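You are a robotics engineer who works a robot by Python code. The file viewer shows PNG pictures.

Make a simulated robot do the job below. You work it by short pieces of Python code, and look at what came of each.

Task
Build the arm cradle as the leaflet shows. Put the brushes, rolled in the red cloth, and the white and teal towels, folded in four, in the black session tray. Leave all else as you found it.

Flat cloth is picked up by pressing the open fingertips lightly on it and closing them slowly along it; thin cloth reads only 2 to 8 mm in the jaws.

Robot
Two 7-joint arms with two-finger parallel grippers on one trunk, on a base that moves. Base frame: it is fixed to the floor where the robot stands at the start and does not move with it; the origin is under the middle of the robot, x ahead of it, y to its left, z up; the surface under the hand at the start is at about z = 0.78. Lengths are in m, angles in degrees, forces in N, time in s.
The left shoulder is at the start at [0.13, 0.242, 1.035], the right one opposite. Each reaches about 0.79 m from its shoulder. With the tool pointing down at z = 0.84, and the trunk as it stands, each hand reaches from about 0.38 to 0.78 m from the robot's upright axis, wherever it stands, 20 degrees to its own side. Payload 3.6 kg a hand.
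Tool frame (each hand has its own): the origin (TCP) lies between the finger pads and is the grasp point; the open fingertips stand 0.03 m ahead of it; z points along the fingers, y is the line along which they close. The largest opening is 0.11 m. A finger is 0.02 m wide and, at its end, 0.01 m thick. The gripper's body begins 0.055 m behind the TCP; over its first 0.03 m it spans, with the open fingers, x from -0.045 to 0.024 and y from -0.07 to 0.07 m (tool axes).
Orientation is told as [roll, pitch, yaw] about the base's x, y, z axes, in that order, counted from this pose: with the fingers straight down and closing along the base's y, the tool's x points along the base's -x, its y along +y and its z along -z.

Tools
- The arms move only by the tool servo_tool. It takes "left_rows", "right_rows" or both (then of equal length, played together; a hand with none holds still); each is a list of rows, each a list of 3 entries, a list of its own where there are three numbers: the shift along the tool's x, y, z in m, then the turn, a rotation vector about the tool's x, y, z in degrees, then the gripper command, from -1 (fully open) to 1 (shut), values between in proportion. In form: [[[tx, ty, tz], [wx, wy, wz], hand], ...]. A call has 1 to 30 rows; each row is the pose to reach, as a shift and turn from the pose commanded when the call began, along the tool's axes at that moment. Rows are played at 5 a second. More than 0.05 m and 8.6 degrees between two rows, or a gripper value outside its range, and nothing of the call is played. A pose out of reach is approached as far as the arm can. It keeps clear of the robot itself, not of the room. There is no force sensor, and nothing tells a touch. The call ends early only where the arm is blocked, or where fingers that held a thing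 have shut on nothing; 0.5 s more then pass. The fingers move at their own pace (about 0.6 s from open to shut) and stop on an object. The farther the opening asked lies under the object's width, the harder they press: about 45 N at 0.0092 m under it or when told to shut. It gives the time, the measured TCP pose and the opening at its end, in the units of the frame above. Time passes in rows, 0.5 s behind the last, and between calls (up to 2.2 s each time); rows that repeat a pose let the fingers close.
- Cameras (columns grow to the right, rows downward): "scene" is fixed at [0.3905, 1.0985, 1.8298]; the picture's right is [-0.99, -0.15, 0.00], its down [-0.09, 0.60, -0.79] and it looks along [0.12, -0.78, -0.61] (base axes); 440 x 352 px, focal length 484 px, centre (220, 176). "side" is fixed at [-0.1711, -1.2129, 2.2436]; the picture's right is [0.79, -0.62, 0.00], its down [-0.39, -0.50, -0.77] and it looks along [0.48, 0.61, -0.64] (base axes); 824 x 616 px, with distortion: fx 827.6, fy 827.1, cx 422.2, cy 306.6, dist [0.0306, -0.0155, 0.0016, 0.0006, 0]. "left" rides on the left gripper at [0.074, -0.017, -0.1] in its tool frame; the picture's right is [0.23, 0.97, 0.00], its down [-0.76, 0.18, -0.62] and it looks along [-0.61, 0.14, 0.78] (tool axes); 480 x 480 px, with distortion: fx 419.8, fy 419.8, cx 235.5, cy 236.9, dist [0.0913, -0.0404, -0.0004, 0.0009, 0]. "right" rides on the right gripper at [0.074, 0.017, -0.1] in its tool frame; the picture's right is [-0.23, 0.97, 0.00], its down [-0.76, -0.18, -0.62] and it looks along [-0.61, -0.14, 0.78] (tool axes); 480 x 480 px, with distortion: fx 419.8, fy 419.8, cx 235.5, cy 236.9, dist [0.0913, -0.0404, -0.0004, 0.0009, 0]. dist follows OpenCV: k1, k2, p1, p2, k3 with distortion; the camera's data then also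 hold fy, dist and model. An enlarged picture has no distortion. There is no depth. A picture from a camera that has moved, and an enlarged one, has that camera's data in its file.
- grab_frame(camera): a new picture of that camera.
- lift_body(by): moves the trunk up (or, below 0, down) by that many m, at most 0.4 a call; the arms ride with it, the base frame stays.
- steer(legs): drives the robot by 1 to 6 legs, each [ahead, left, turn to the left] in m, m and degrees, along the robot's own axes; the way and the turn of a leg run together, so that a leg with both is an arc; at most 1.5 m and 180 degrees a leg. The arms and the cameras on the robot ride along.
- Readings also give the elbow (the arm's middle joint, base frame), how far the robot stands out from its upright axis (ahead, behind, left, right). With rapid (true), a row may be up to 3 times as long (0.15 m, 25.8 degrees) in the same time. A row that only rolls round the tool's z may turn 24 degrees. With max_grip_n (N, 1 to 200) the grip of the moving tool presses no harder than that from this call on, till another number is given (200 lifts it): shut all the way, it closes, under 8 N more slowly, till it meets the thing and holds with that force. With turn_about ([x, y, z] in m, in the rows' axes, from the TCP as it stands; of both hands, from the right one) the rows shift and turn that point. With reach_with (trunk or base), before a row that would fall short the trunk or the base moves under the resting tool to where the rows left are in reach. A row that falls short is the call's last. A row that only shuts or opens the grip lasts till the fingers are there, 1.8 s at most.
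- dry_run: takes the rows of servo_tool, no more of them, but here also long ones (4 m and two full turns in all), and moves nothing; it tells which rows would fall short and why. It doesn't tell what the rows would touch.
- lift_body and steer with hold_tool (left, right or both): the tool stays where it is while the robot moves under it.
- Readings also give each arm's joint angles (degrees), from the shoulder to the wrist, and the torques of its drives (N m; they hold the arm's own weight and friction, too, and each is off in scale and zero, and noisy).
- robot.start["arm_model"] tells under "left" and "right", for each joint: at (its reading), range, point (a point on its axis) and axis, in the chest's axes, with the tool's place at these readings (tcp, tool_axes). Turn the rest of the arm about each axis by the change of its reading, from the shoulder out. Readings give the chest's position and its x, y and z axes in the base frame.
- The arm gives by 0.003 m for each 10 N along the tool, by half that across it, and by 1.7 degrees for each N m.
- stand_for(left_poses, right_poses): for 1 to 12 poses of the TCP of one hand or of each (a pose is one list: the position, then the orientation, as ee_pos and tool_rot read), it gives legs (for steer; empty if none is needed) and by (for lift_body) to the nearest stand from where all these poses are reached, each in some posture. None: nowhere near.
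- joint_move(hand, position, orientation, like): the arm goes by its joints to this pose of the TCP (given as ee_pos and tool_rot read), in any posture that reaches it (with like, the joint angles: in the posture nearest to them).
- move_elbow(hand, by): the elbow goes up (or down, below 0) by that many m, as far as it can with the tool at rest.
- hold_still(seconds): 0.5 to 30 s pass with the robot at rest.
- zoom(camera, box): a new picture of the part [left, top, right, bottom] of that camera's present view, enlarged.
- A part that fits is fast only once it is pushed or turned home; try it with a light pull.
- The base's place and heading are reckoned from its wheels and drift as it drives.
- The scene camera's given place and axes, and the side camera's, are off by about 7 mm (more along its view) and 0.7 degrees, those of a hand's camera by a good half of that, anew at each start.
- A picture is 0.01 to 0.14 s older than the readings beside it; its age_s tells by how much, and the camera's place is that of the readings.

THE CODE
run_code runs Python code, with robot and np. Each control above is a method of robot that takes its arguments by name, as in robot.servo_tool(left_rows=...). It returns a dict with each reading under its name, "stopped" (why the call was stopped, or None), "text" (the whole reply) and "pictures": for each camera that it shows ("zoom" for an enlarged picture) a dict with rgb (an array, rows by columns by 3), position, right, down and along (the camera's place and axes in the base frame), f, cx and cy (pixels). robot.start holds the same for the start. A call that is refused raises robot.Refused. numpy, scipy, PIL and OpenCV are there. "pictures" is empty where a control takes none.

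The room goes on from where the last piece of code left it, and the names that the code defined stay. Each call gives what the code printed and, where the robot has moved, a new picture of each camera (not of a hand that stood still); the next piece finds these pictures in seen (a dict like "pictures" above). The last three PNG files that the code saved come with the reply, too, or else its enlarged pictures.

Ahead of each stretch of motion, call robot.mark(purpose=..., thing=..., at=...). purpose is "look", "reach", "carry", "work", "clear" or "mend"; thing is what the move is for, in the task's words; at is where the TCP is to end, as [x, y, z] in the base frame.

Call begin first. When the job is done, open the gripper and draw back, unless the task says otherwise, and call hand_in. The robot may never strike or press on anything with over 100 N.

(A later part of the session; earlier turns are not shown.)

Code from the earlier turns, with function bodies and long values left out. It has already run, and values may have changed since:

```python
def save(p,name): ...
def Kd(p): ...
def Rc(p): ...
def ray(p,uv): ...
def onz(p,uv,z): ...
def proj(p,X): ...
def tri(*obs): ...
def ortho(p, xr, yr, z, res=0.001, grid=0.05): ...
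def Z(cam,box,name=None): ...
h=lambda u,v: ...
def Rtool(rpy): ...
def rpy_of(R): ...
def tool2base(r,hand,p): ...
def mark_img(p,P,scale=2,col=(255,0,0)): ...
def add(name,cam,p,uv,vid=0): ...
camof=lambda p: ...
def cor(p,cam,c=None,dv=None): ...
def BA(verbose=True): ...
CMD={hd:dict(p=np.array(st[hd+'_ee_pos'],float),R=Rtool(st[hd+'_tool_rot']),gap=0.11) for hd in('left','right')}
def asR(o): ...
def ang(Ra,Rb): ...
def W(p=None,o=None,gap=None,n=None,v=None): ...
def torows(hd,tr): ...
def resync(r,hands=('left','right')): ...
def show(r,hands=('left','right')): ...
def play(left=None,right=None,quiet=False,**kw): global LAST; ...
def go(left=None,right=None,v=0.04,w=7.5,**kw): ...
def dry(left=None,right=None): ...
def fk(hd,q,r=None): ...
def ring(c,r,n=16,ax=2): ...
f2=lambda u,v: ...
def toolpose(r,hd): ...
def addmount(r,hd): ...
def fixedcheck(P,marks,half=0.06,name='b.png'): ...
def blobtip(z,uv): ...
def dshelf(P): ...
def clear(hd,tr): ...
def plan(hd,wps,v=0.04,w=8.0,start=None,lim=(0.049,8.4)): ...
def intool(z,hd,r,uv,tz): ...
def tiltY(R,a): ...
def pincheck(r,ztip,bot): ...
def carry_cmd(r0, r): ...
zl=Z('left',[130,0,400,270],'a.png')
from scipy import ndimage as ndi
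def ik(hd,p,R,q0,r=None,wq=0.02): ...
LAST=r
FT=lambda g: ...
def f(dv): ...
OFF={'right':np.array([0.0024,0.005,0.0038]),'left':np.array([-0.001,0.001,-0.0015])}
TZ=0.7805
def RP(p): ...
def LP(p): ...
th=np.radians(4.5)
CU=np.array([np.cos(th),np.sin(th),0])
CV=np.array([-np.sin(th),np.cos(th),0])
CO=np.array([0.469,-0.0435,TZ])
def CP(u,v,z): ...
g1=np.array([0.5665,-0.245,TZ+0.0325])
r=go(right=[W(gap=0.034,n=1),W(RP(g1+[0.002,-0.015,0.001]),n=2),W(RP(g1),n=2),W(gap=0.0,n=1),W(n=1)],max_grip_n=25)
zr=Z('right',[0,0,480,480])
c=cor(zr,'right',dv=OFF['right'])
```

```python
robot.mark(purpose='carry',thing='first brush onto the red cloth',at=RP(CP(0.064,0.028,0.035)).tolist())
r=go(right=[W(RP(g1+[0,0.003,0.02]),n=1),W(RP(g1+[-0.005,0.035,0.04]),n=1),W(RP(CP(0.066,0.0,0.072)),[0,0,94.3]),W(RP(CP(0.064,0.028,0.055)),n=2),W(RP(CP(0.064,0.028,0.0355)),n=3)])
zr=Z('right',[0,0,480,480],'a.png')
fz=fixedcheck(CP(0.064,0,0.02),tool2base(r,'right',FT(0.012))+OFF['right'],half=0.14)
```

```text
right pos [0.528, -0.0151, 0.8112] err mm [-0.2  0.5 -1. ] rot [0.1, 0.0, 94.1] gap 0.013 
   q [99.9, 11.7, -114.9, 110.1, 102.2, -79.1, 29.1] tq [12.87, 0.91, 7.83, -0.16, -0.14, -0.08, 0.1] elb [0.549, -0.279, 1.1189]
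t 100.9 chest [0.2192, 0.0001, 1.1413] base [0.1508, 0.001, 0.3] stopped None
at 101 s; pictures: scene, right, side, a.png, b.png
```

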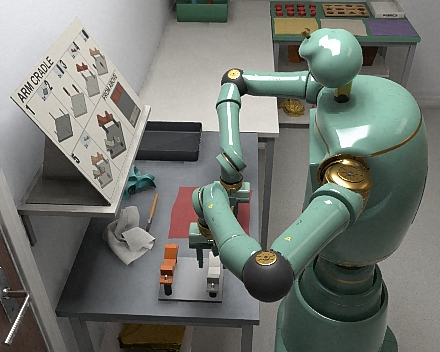

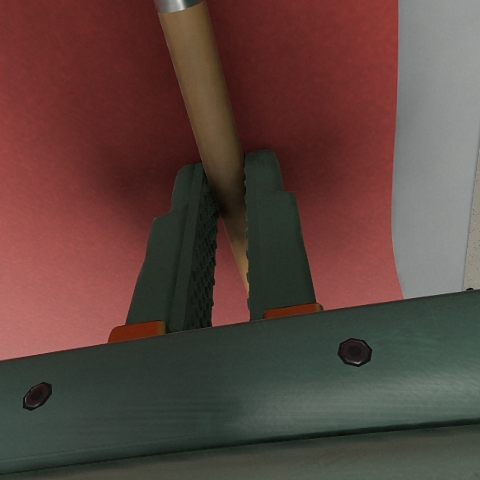

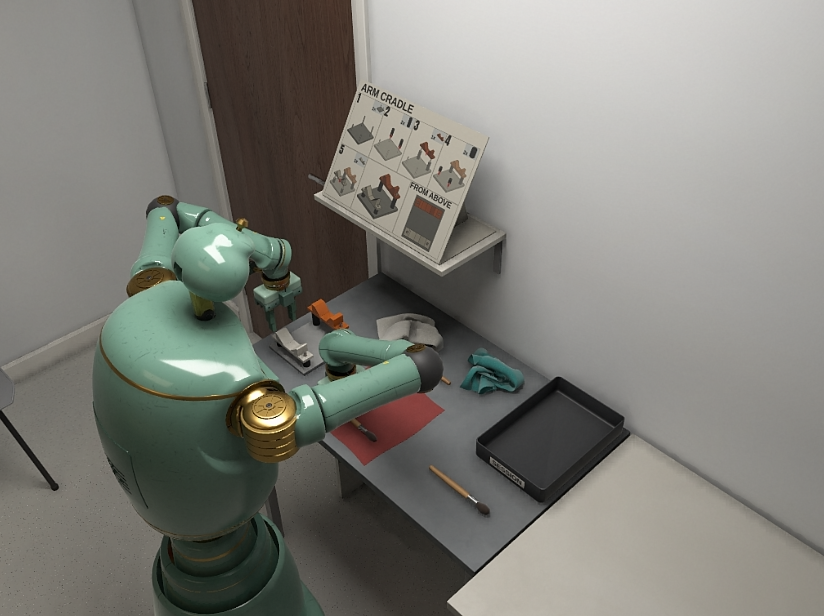

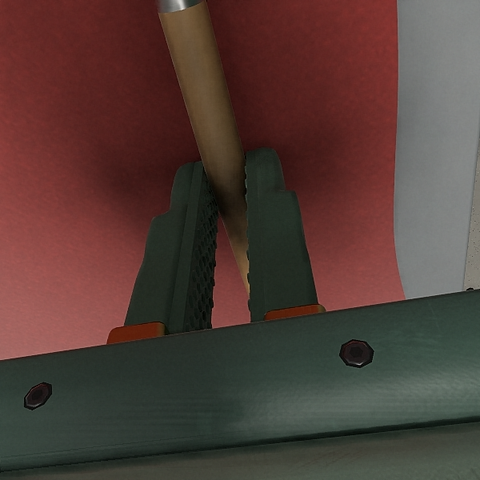

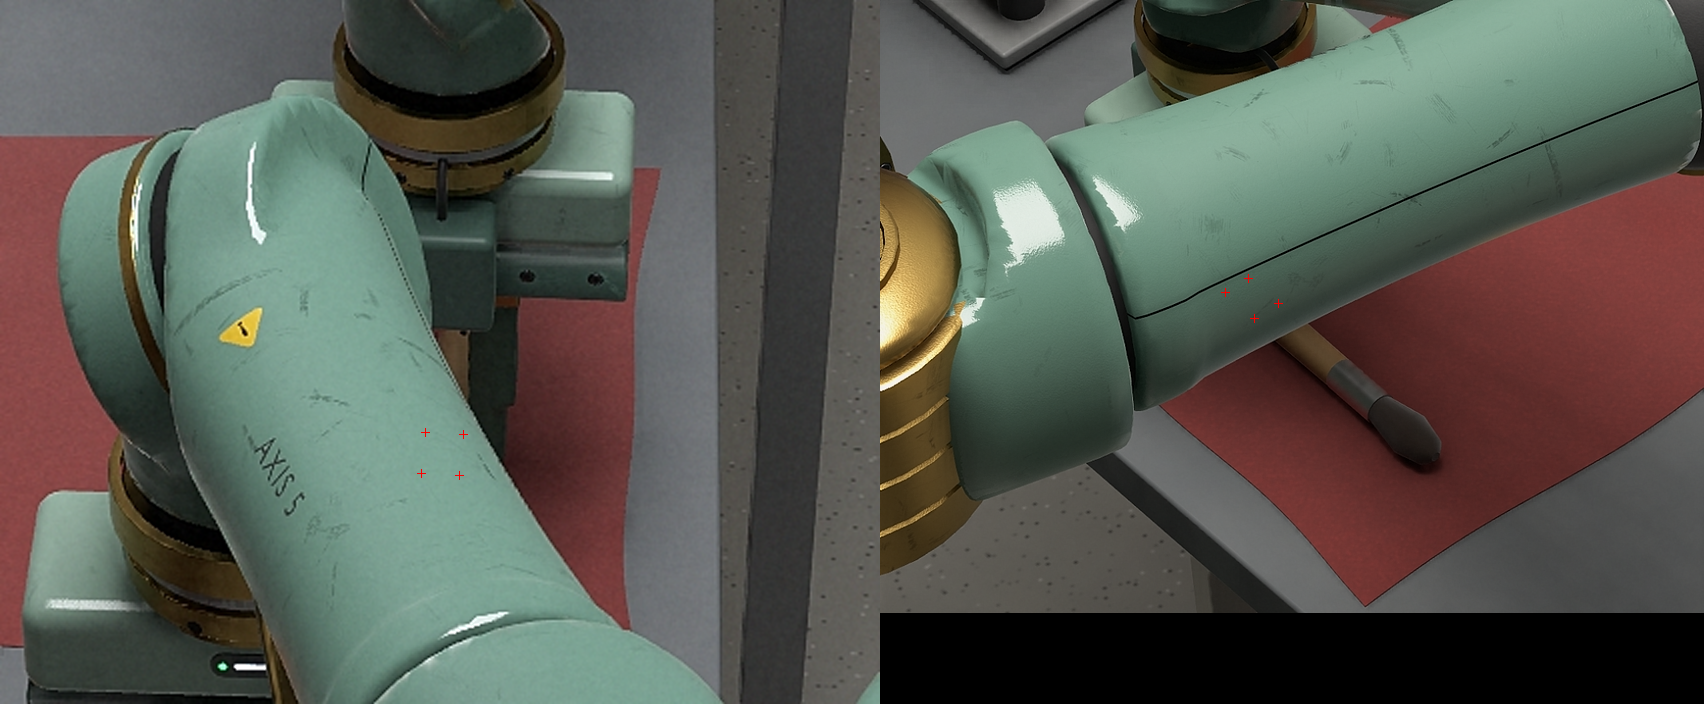

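```python
zb=Z('side',[400,430,520,520]);b=cor(zb,'side')
rgb=zb['rgb'].astype(float);m=(rgb[...,0]-rgb[...,2]>45)&(rgb[...,1]-rgb[...,2]>18)
lab,n=ndi.label(m);m=lab==np.argmax(np.bincount(lab.ravel())[1:])+1
vv,uu=np.nonzero(m);P=np.array([onz(b,(u_,v_),0.7872) for u_,v_ in zip(uu[::7],vv[::7])])
mu=P.mean(0);dv=np.linalg.svd(P-mu)[2][0];dv*=-np.sign(dv[1]);s_=(P-mu)@dv;e2=mu+dv*(s_.min()+0.003)
yaw2=np.degrees(np.arctan(-dv[0]/dv[1]));g2=e2+dv*0.092;print(e2,g2,yaw2)
g2[2]=TZ+0.0325
g3=np.array([0.7822,0.004,TZ+0.033]);R3=tiltY([0,0,-83.8],-7);t3=g3+np.array([0,0,-0.0265])-0.0265*R3[:,2]
robot.mark(purpose='clear',thing='first brush',at=RP(CP(0.064,0.02,0.07)).tolist())
go(right=[W(gap=0.028,n=1),W(n=1),W(RP(CP(0.064,0.026,0.068)),n=2)],quiet=True,max_grip_n=200)
robot.mark(purpose='reach',thing='second and third brush',at=RP(g2).tolist())
wr=[W(RP(g2+[-0.008,0.04,0.05]),[0,0,90+yaw2],gap=0.036,n=8),W(RP(g2+[0,0,0.025]),n=2),W(RP(g2),n=3)]
wl=[W([0.56,0.19,0.925],gap=0.036,n=3),W([0.66,0.08,0.895],R3,n=4),W(LP(t3+[-0.02,0.01,0.045]),n=4),W(LP(t3+[-0.004,0,0.03]),n=2)]
print(clear('left',plan('left',wl)));dry(left=wl+[W(LP(t3))],right=wr)
r=go(left=wl,right=wr)
zr=Z('right',[0,0,480,480]);zl=Z('left',[0,0,480,480])
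i1=ortho(cor(zr,'right',dv=OFF['right']),(g2[0]-.05,g2[0]+.05),(g2[1]-.1,g2[1]+.1),0.7875,0.0003,0.02);i2=ortho(cor(zl,'left',dv=OFF['left']),(g3[0]-.05,g3[0]+.05),(g3[1]-.1,g3[1]+.1),0.7875,0.0003,0.02)
save(np.vstack([i1[:330,:660],i2[:330,:660]]),'a.png')
```

```text
[ 0.58758383 -0.26599852  0.7872    ] [ 0.59710201 -0.35750482  0.7872    ] 5.93836287579921
[0.144 0.139 0.135 0.119 0.103 0.088 0.074 0.056 0.04  0.029 0.024 0.029
 0.035]
Traceback (most recent call last):
  File "code55", line 15, in <module>
    print(clear('left',plan('left',wl)));dry(left=wl+[W(LP(t3))],right=wr)
                                         ~~~^^^^^^^^^^^^^^^^^^^^^^^^^^^^^^
  File "code9", line 50, in dry
    r=robot.dry_run(**a); print(r['text']); return r
Refused: give rows for one hand, or as many for the one as for the other
at 102 s; pictures: scene, right, side, 186_zoom.png
```

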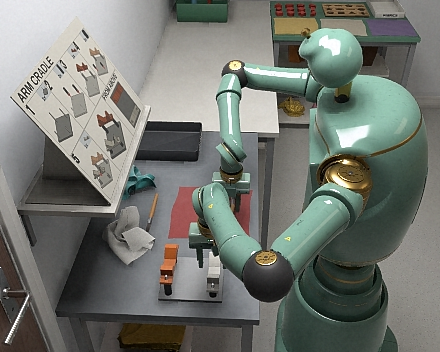

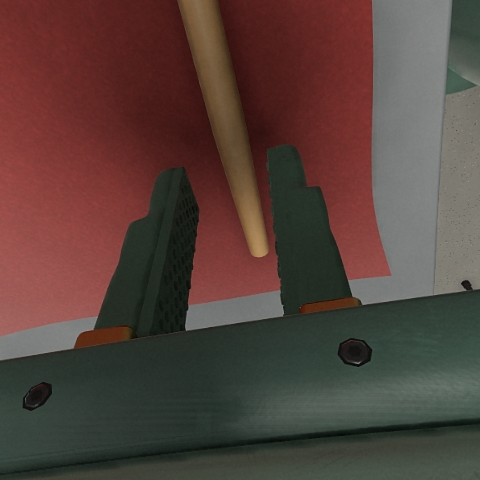

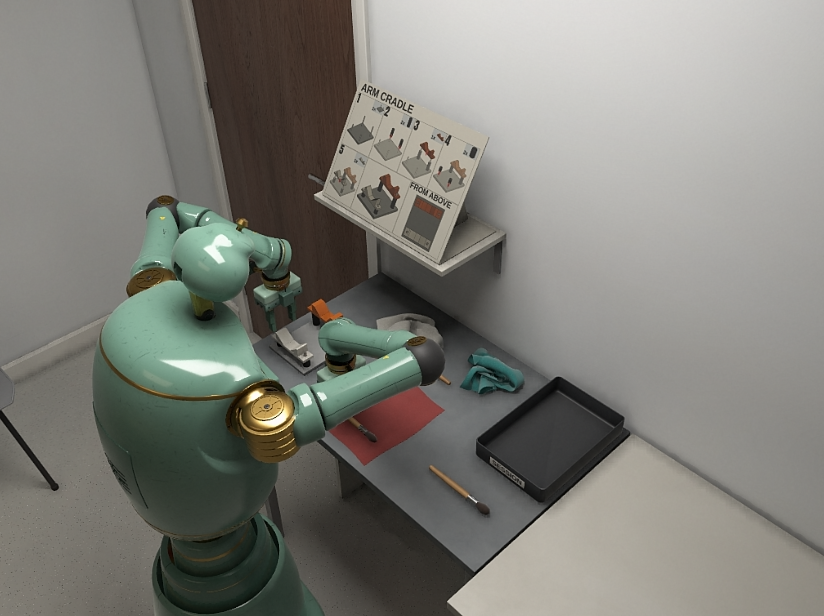

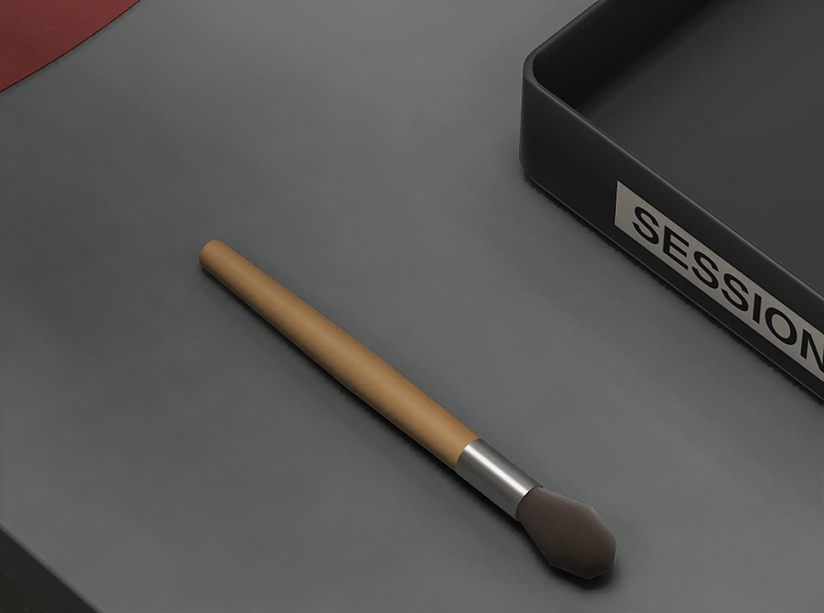

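```python
def dry(left=None,right=None):
    a={}
    for hd,wps in(('left',left),('right',right)):
        if wps: a[hd+'_rows']=torows(hd,plan(hd,[dict(w_,n=1) for w_ in wps],v=10,w=1000))
    n=max(len(t) for t in a.values())
    for t in a.values(): t+=[t[-1]]*(n-len(t))
    r=robot.dry_run(**a); print(r['text']); return r
d=dry(left=wl+[W(LP(t3))],right=wr)
assert 'every row' in d['text']
r=go(left=wl,right=wr)
zr=Z('right',[0,0,480,480]);zl=Z('left',[0,0,480,480])
i1=ortho(cor(zr,'right',dv=OFF['right']),(g2[0]-.05,g2[0]+.05),(g2[1]-.1,g2[1]+.1),0.7875,0.0003,0.02);i2=ortho(cor(zl,'left',dv=OFF['left']),(g3[0]-.05,g3[0]+.05),(g3[1]-.1,g3[1]+.1),0.7875,0.0003,0.02)
save(np.vstack([i1[:330,:660],i2[:330,:660]]),'a.png')
```

```text
every row is in reach
left pos [0.7766, 0.003, 0.8439] err mm [ 0.6  0.  -0.9] rot [6.8, -0.7, -83.9] gap 0.0354 
   q [92.0, -2.9, -95.5, 45.2, 108.2, -90.0, -7.4] tq [17.43, -0.81, 5.48, -0.33, -0.11, 0.08, 0.16] elb [0.544, 0.1968, 1.085]
right pos [0.5951, -0.3629, 0.809] err mm [ 0.4 -0.4 -0.2] rot [0.2, 0.1, 95.9] gap 0.0371 
   q [102.8, 66.5, -118.2, 108.0, 103.3, -76.3, -31.2] tq [9.62, 0.86, 7.69, -0.49, -0.28, -0.06, 0.15] elb [0.3869, -0.5178, 1.1269]
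t 105.5 chest [0.2198, -0.0002, 1.1402] base [0.1508, 0.001, 0.3] stopped None
at 106 s; pictures: scene, right, left, side, a.png
```

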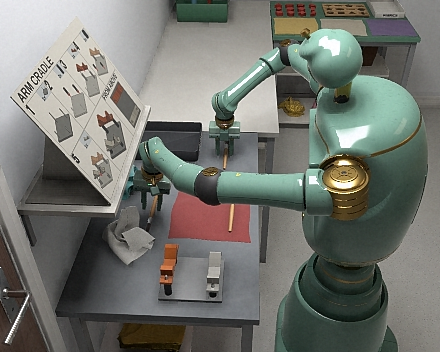

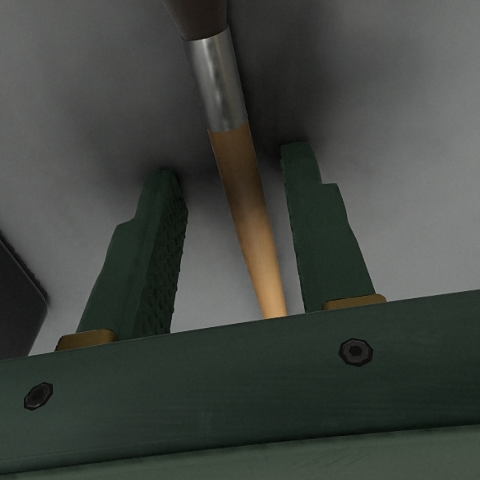

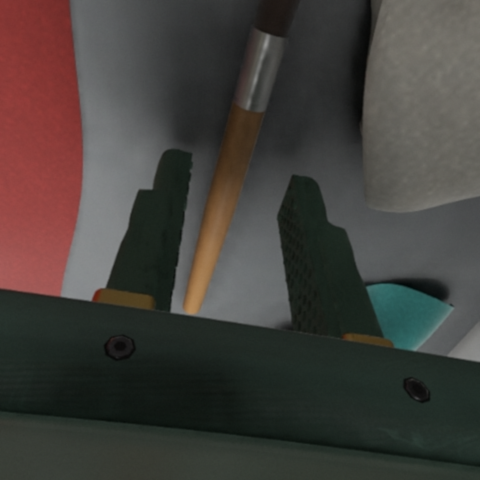

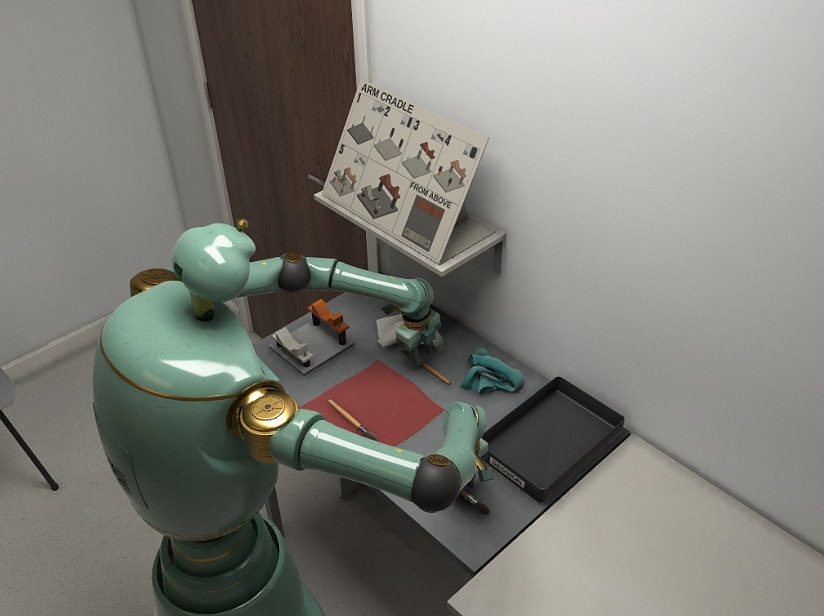

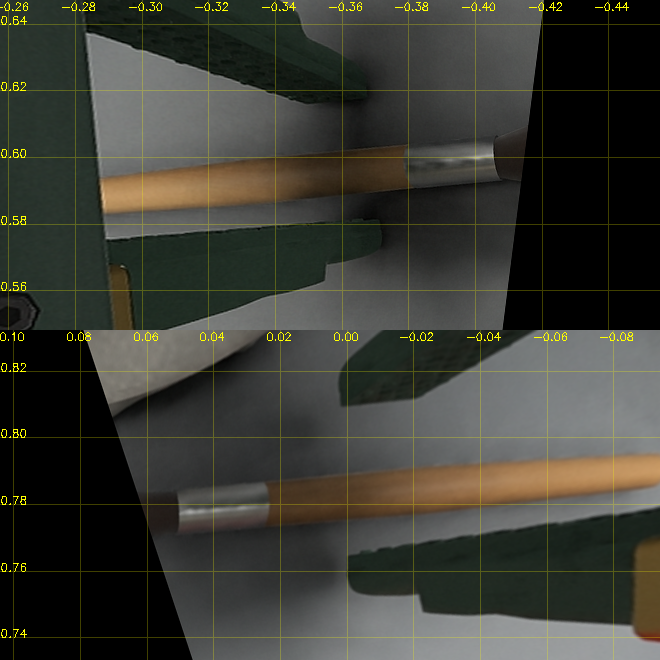

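```python
pl=LP(t3)+[-0.0008,0,0.003]
r=go(left=[W(pl+[-0.001,0,0.01],gap=0.028,n=2),W(pl,n=2),W(n=1),W(pl-[0,0,.001],gap=0.008,n=2),W(n=2)],right=[W(CMD['right']['p']+[-0.002,0,0],n=4),W(gap=0.008,n=3),W(n=2)])
assert 0.009<r['right_finger_gap']<0.016 and 0.009<r['left_finger_gap']<0.016
zs=Z('scene',[160,175,265,250]);save(ortho(cor(zs,'scene'),(0.44,0.62),(-0.2,0.12),0.789,0.0004,0.02),'a.png')
```

```text
left pos [0.7793, 0.0026, 0.8168] err mm [ 0.1 -0.4 -0. ] rot [6.9, -0.6, -83.9] gap 0.013 
   q [88.8, -5.4, -95.5, 39.3, 105.6, -87.0, -11.4] tq [15.85, -1.75, 4.75, -0.13, 0.14, 0.0, 0.12] elb [0.5391, 0.1831, 1.0689]
right pos [0.5935, -0.3623, 0.8087] err mm [ 0.8  0.2 -0.5] rot [0.3, 0.1, 95.9] gap 0.0133 
   q [102.7, 66.7, -118.2, 108.3, 103.2, -76.4, -31.0] tq [9.64, 0.84, 7.38, -0.5, -0.19, 0.01, 0.12] elb [0.3861, -0.5181, 1.127]
t 108.4 chest [0.2197, -0.0002, 1.1402] base [0.1508, 0.001, 0.3] stopped None
at 108 s; pictures: scene, right, left, side, a.png
```

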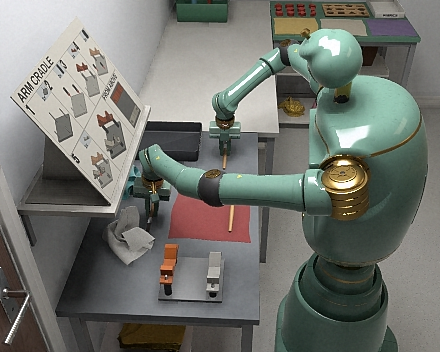

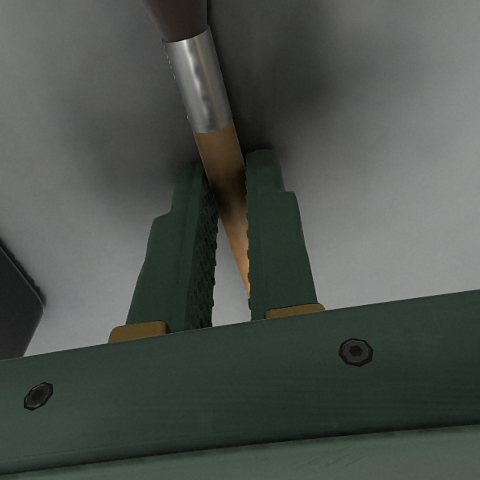

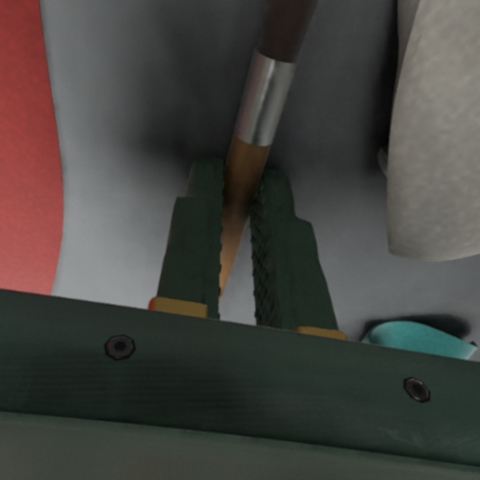

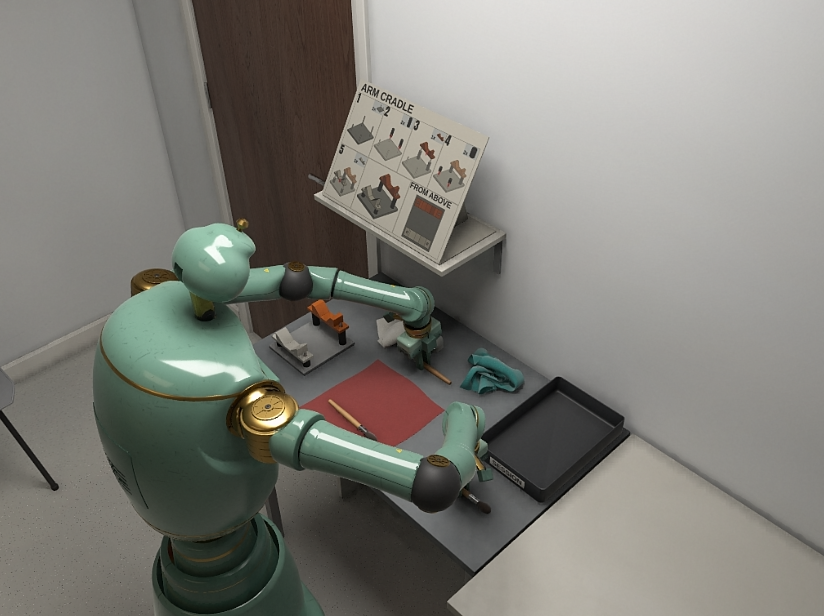

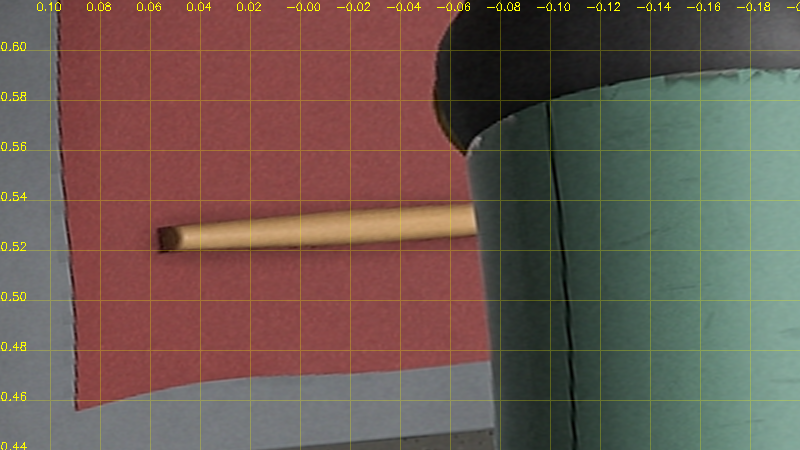

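```python
robot.mark(purpose='carry',thing='second brush onto the red cloth',at=RP(CP(0.091,-0.003,0.035)).tolist())
c0=CMD['right']['p']
r=go(right=[W(c0+[0,0.003,0.02],n=1),W(c0+[-0.004,0.035,0.04],n=1),W(RP(CP(0.092,-0.03,0.074)),[0,0,94.3]),W(RP(CP(0.0915,-0.003,0.058)),n=2),W(RP(CP(0.0915,-0.003,0.0358)),n=3),W(n=1),W(gap=0.021,n=1),W(n=1),W(RP(CP(0.0915,-0.003,0.068)),n=2)])
zr=Z('right',[0,0,480,480]);save(ortho(cor(zr,'right',dv=OFF['right']),(0.46,0.62),(-0.14,0.12),0.789,0.0003,0.02),'a.png')
```

```text
right pos [0.5582, -0.0449, 0.8447] err mm [ 0.1 -0.6  0. ] rot [0.0, -0.3, 94.1] gap 0.0212 
   q [104.2, 18.2, -113.0, 110.9, 107.8, -80.6, 22.0] tq [12.3, 0.5, 7.91, -1.24, -0.19, -0.09, 0.06] elb [0.543, -0.314, 1.144]
t 112.6 chest [0.2191, -0.0002, 1.1419] base [0.1508, 0.001, 0.3] stopped None
at 113 s; pictures: scene, right, side, a.png
```

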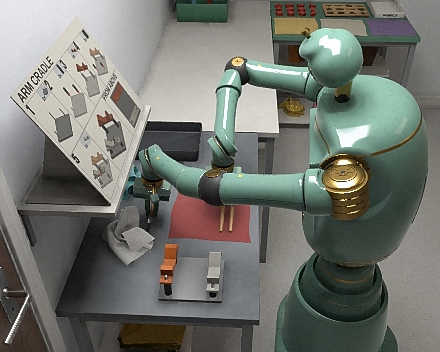

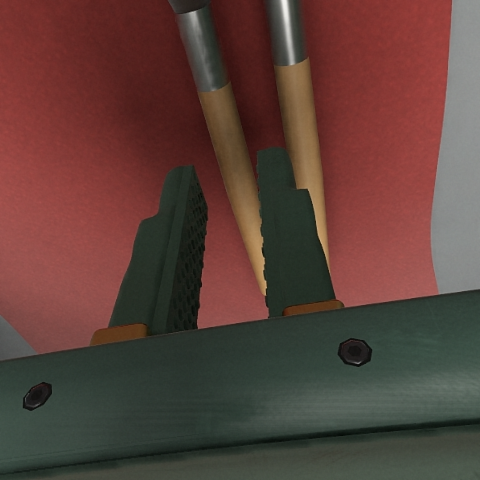

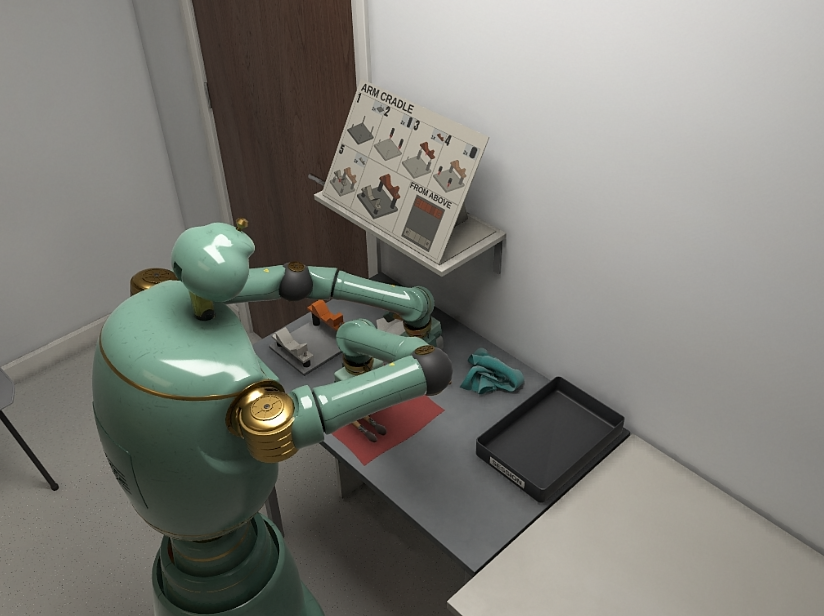

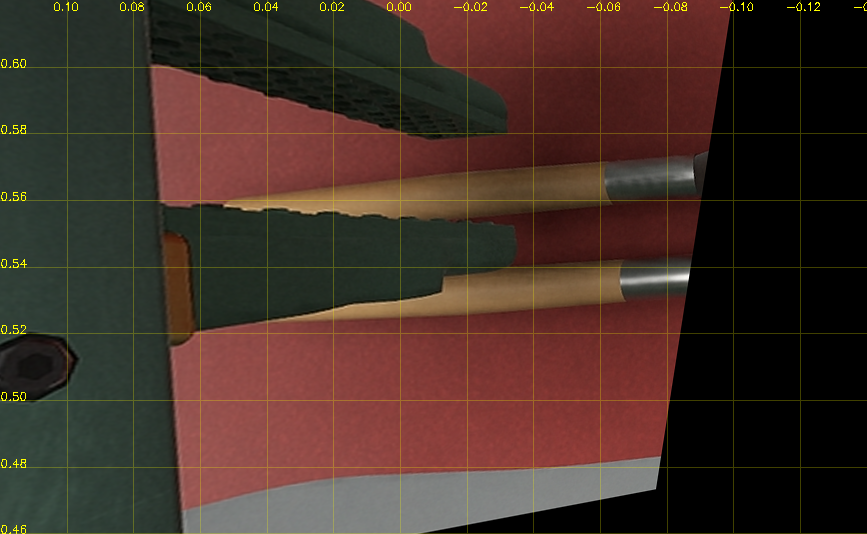

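```python
robot.mark(purpose='carry',thing='third brush onto the red cloth',at=LP([0.5445,-0.027,0.829]).tolist())
c0=CMD['left']['p'];RL=Rtool([0,0,-85.5]);RR=Rtool([0,0,94.5])
wl=[W(c0+[-0.003,0,0.02],n=2),W(c0+[-0.03,0,0.04],n=2),W(LP([0.58,-0.022,0.862]),RL,n=5),W(LP([0.5445,-0.027,0.848]),n=2),W(LP([0.5445,-0.027,0.829]),n=3),W(n=1)]
wr=[W(RP(CP(0.03,-0.145,0.07)),RR,gap=0.03,n=4)]
print(clear('left',plan('left',wl)));dry(left=wl,right=wr)
r=go(left=wl,right=wr)
zl=Z('left',[0,0,480,480]);save(ortho(cor(zl,'left',dv=OFF['left']),(0.46,0.62),(-0.14,0.12),0.789,0.0003,0.02),'a.png')
fz=fixedcheck(CP(0.078,0,0.02),tool2base(r,'left',FT(0.013))+OFF['left'],half=0.14)
```

```text
[0.052 0.043 0.036 0.032 0.048 0.069 0.093 0.119 0.146 0.165 0.185 0.187
 0.189 0.192 0.192]
every row is in reach
left pos [0.5457, -0.0278, 0.8297] err mm [ 0.2  0.2 -0.8] rot [-0.3, -0.1, -85.6] gap 0.013 
   q [95.3, 6.9, -105.7, 101.6, 107.5, -89.5, 37.4] tq [13.51, -0.17, 8.05, 0.39, -0.01, 0.02, 0.17] elb [0.5491, 0.251, 1.0981]
right pos [0.5085, -0.1906, 0.8466] err mm [ 0.6  0.1 -0.1] rot [0.1, -0.1, 94.6] gap 0.0302 
   q [107.4, 47.5, -120.1, 133.3, 98.5, -81.4, 16.1] tq [10.14, 0.21, 6.79, 0.11, -0.23, -0.01, 0.12] elb [0.4681, -0.4549, 1.148]
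t 115.8 chest [0.2195, -0.0003, 1.1408] base [0.1508, 0.001, 0.3] stopped None
at 116 s; pictures: scene, right, left, side, a.png, b.png
```

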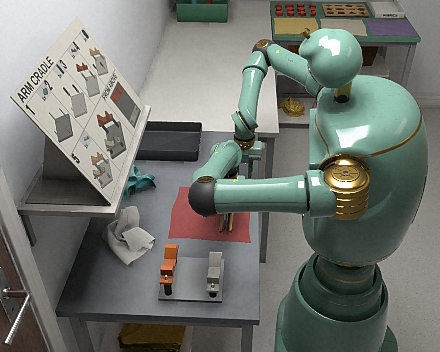

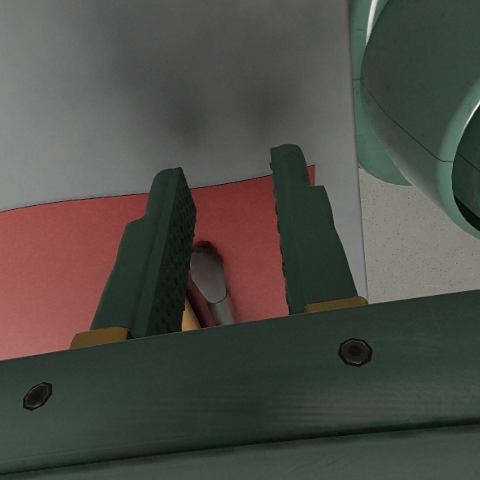

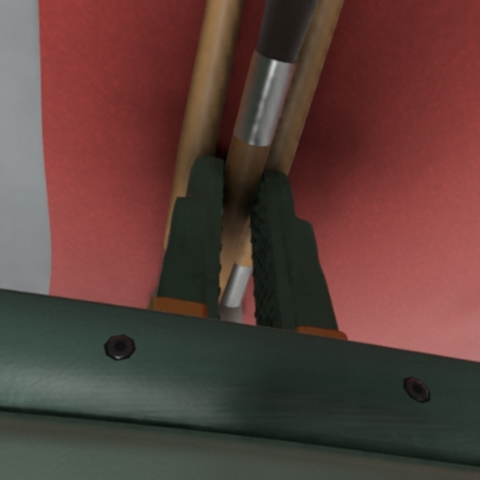

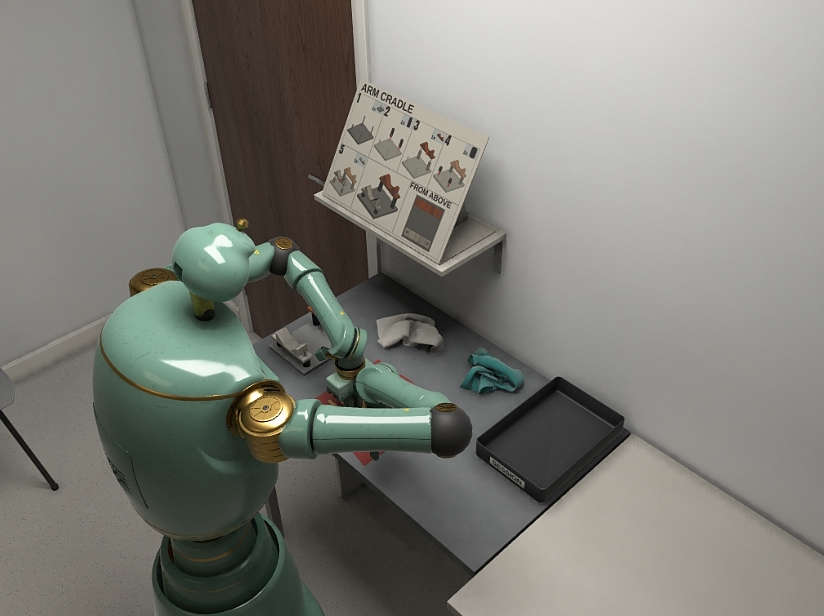

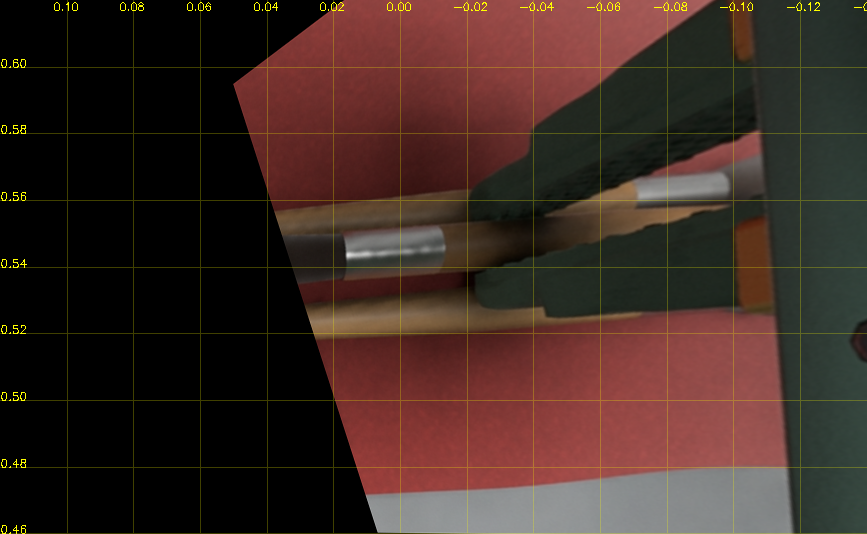

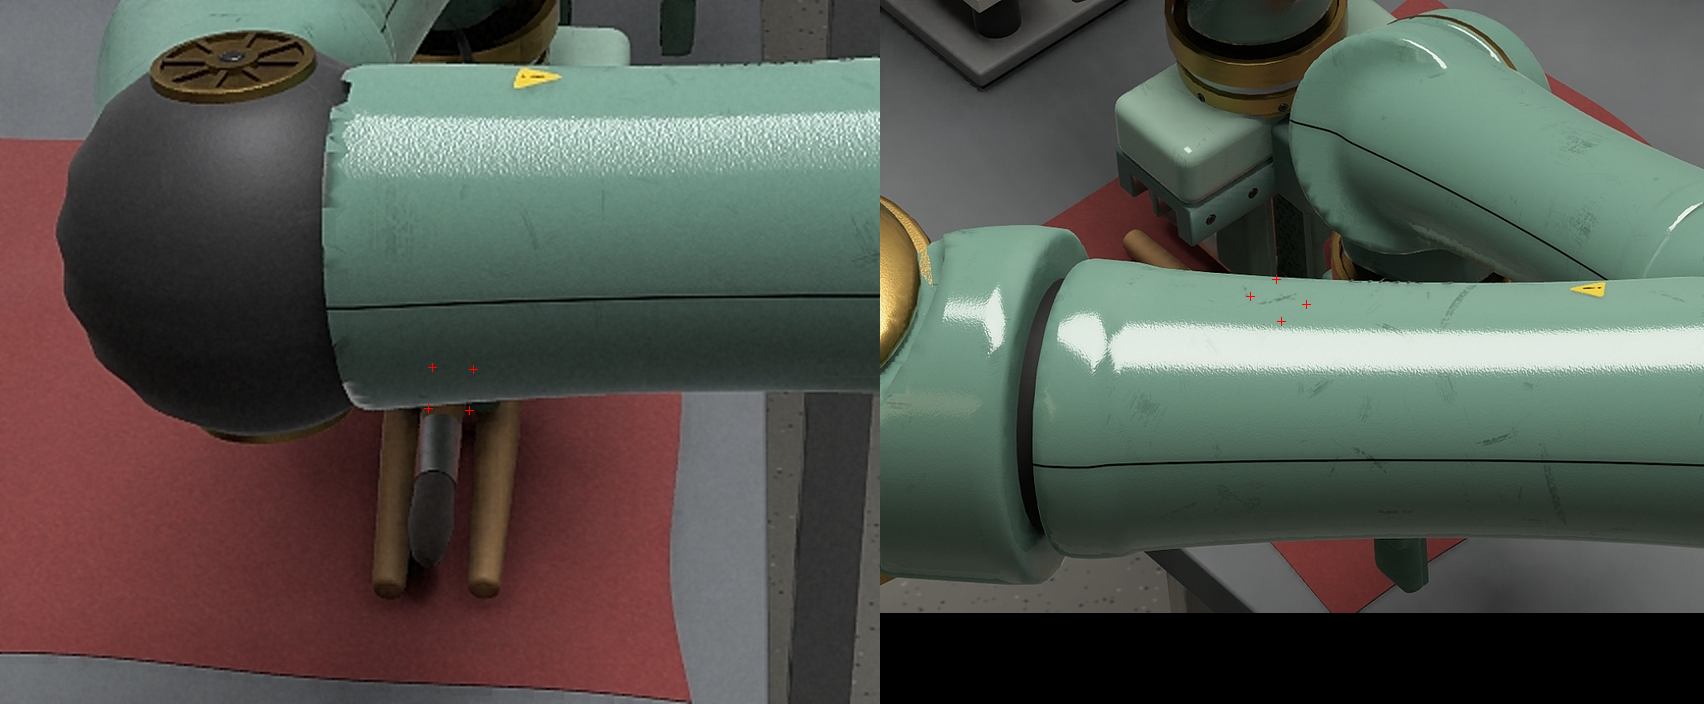

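```python
c0=CMD['left']['p']+[-0.0035,0,-0.0005]
go(left=[W(c0,n=1),W(n=1),W(gap=0.024,n=1),W(n=1),W(c0+[0,0,0.018],n=1)],quiet=True)
OFF['left']=np.array([0.001,0.001,-0.0015]);OFF['right']=np.array([0.0,0.005,0.0038])
robot.mark(purpose='reach',thing='near edge of the red cloth',at=LP(CP(0.02,0.07,0.03)).tolist())
r=go(left=[W(LP(CP(0.02,0.07,0.062)),gap=0.03,n=4)],right=[W(RP(CP(0.025,-0.07,0.062)),n=4)])
def both(r,xr,yr,z,res=0.0003,name='a.png',grid=0.02):
    zl=Z('left',[0,0,480,480]);zr=Z('right',[0,0,480,480])
    save(np.vstack([ortho(cor(zl,'left',dv=OFF['left']),xr,yr,z,res,grid),ortho(cor(zr,'right',dv=OFF['right']),xr,yr,z,res,grid)]),name);return zl,zr
zl,zr=both(r,(0.44,0.59),(-0.18,0.10),0.782)
```

```text
left pos [0.4824, 0.0273, 0.8438] err mm [-0.   0.4 -0.2] rot [0.1, -0.2, -85.5] gap 0.0302 
   q [99.0, 15.4, -109.2, 122.7, 103.2, -88.7, 50.0] tq [11.63, -0.61, 6.97, 0.45, 0.17, -0.06, 0.16] elb [0.5461, 0.298, 1.117]
right pos [0.4999, -0.1165, 0.838] err mm [ 0.5 -0.2 -0.7] rot [0.0, 0.0, 94.6] gap 0.0302 
   q [104.7, 31.4, -117.6, 129.5, 98.4, -80.9, 28.8] tq [10.62, 0.89, 7.11, 0.36, -0.31, 0.07, 0.08] elb [0.5191, -0.3818, 1.1418]
t 118.6 chest [0.2194, -0.0004, 1.1408] base [0.1508, 0.001, 0.3] stopped None
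at 119 s; pictures: scene, right, left, side, a.png
```

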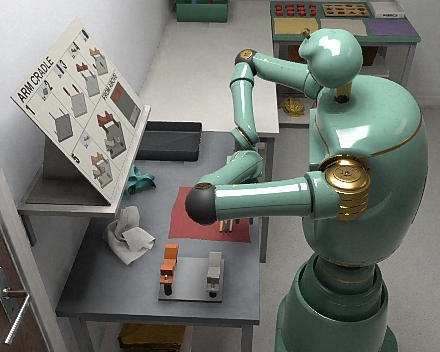

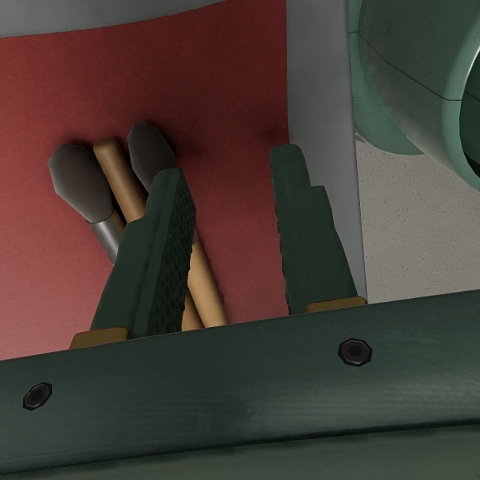

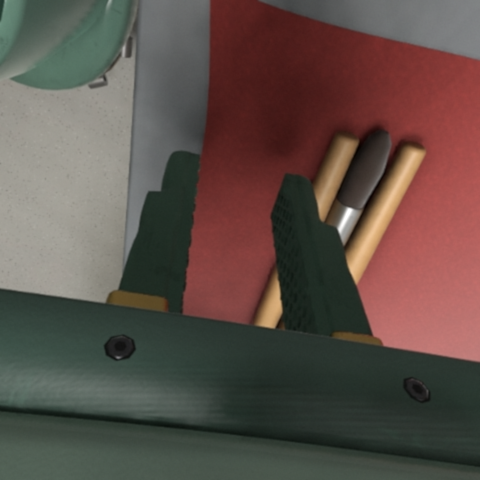

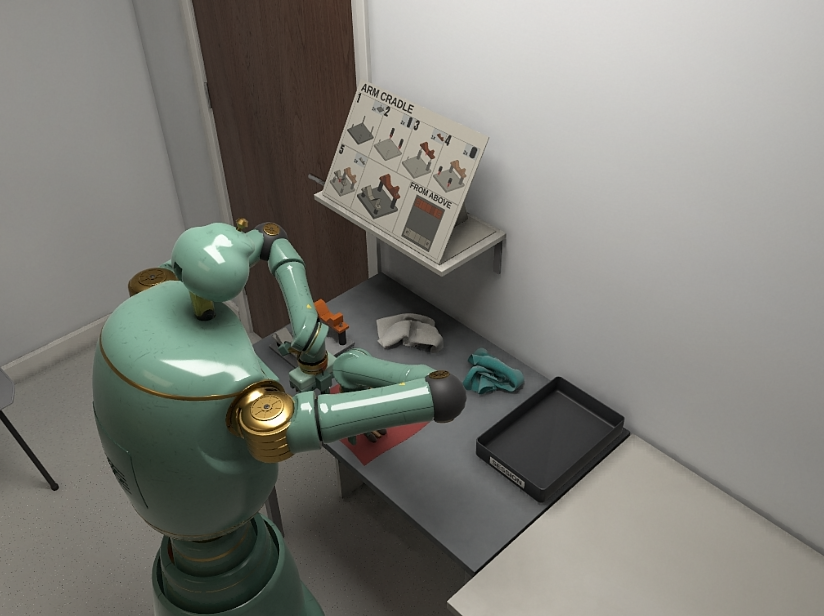

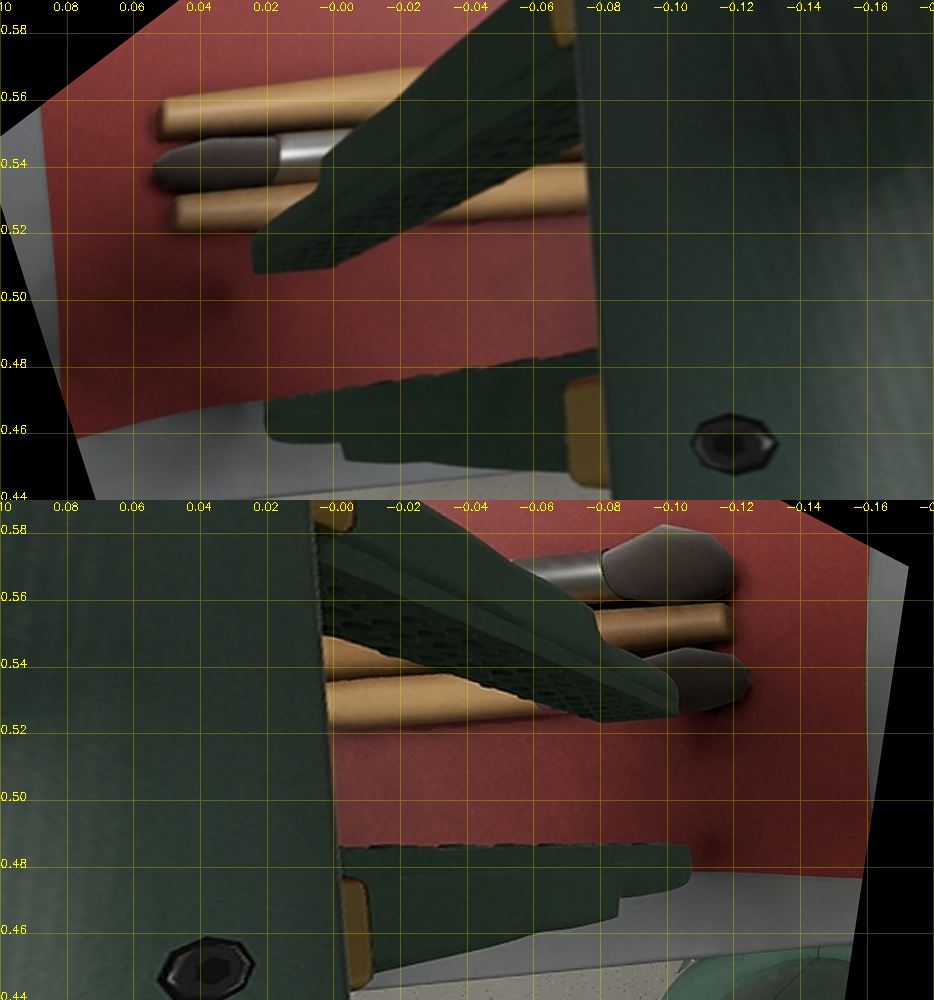

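```python
pL=LP([0.488,0.028,TZ+0.030]);pR=RP([0.4975,-0.111,TZ+0.030])
r=go(left=[W(pL+[0,0,0.008],n=2),W(pL,n=3)],right=[W(pR+[0,0,0.008],n=2),W(pR,n=3)])
zl=Z('left',[100,40,380,320]);zr=Z('right',[100,40,380,320]);save(np.hstack([zl['rgb'],zr['rgb']]),'a.png')
```

```text
left pos [0.4875, 0.0275, 0.8134] err mm [0.5 0.5 1.4] rot [0.0, -0.1, -85.4] gap 0.0302 
   q [94.8, 15.2, -111.1, 119.3, 98.5, -87.3, 47.7] tq [11.06, -0.99, 6.12, 0.83, -0.05, 0.01, 0.14] elb [0.544, 0.297, 1.0941]
right pos [0.4979, -0.1156, 0.809] err mm [0.4 0.4 2.3] rot [0.0, 0.0, 94.7] gap 0.0302 
   q [100.2, 30.5, -119.2, 127.2, 93.1, -79.6, 28.8] tq [9.95, -0.12, 5.35, -0.17, -0.38, 0.04, 0.15] elb [0.5199, -0.3782, 1.1188]
t 120.0 chest [0.2189, -0.0002, 1.1411] base [0.1508, 0.001, 0.3] stopped None
at 120 s; pictures: scene, right, left, side, a.png
```

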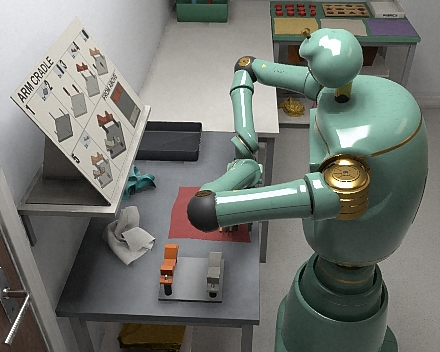

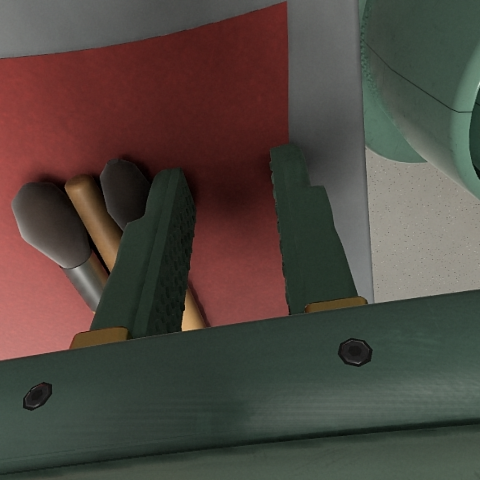

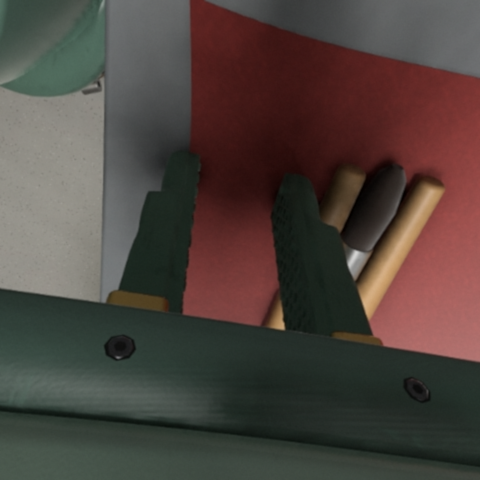

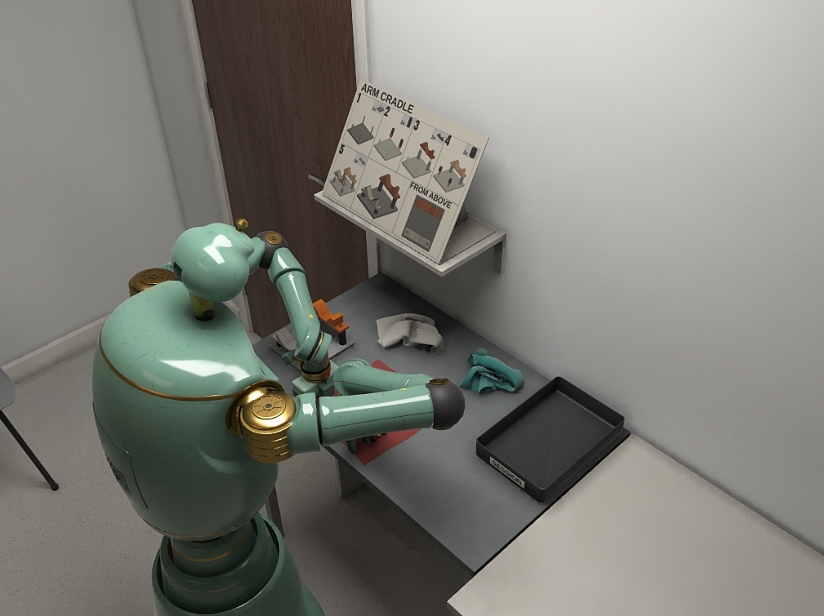

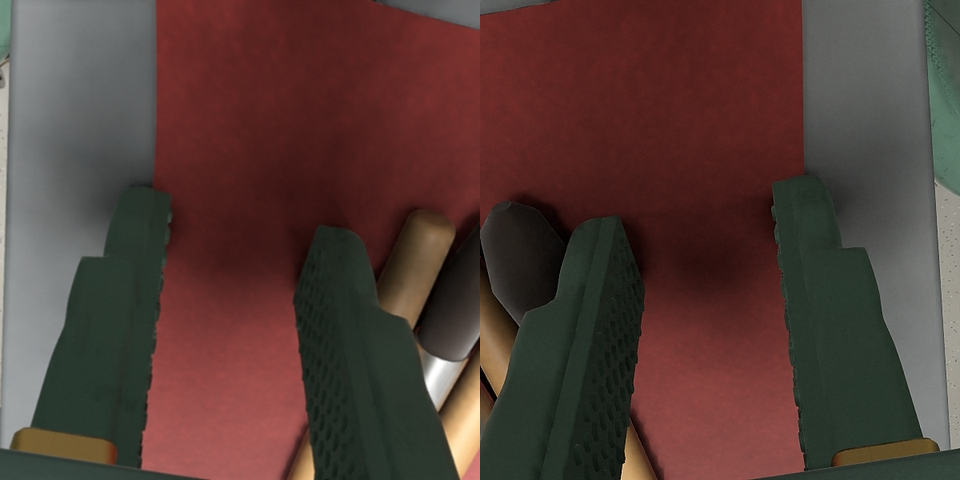

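```python
robot.mark(purpose='work',thing='red cloth: pinch its near edge',at=(pL+0.013*CU).tolist())
pR=pR+[0,0,0.001]
def pinch(p,d,g0,n=5):
    k=(g0-0.012)/2
    return [W(p+d*k,gap=0.012,n=n),W(p+d*(k+0.004),gap=0.0,n=2),W(n=2)]
r=go(left=pinch(pL,CU,0.03),right=pinch(pR,CU,0.03))
zl=Z('left',[100,0,380,280]);zr=Z('right',[100,0,380,280]);save(np.hstack([zl['rgb'],zr['rgb']]),'a.png')
```

```text
left pos [0.4999, 0.0277, 0.8137] err mm [-0.1 -0.3  1.7] rot [-0.2, 0.0, -85.6] gap 0.0014 
   q [94.9, 15.7, -110.5, 117.0, 99.7, -87.0, 44.5] tq [10.7, 0.57, 5.72, 0.48, 0.04, -0.35, 0.06] elb [0.5429, 0.2991, 1.0939]
right pos [0.51, -0.1144, 0.8089] err mm [-0.5  0.6  1.2] rot [0.3, -0.1, 94.6] gap 0.0087 
   q [100.3, 30.3, -118.5, 124.6, 94.9, -79.1, 25.9] tq [10.92, 1.61, 5.55, -0.58, -0.43, -0.5, 0.15] elb [0.5208, -0.3771, 1.1201]
t 122.0 chest [0.2189, -0.0003, 1.141] base [0.1508, 0.001, 0.3] stopped None
at 122 s; pictures: scene, right, left, side, a.png
```

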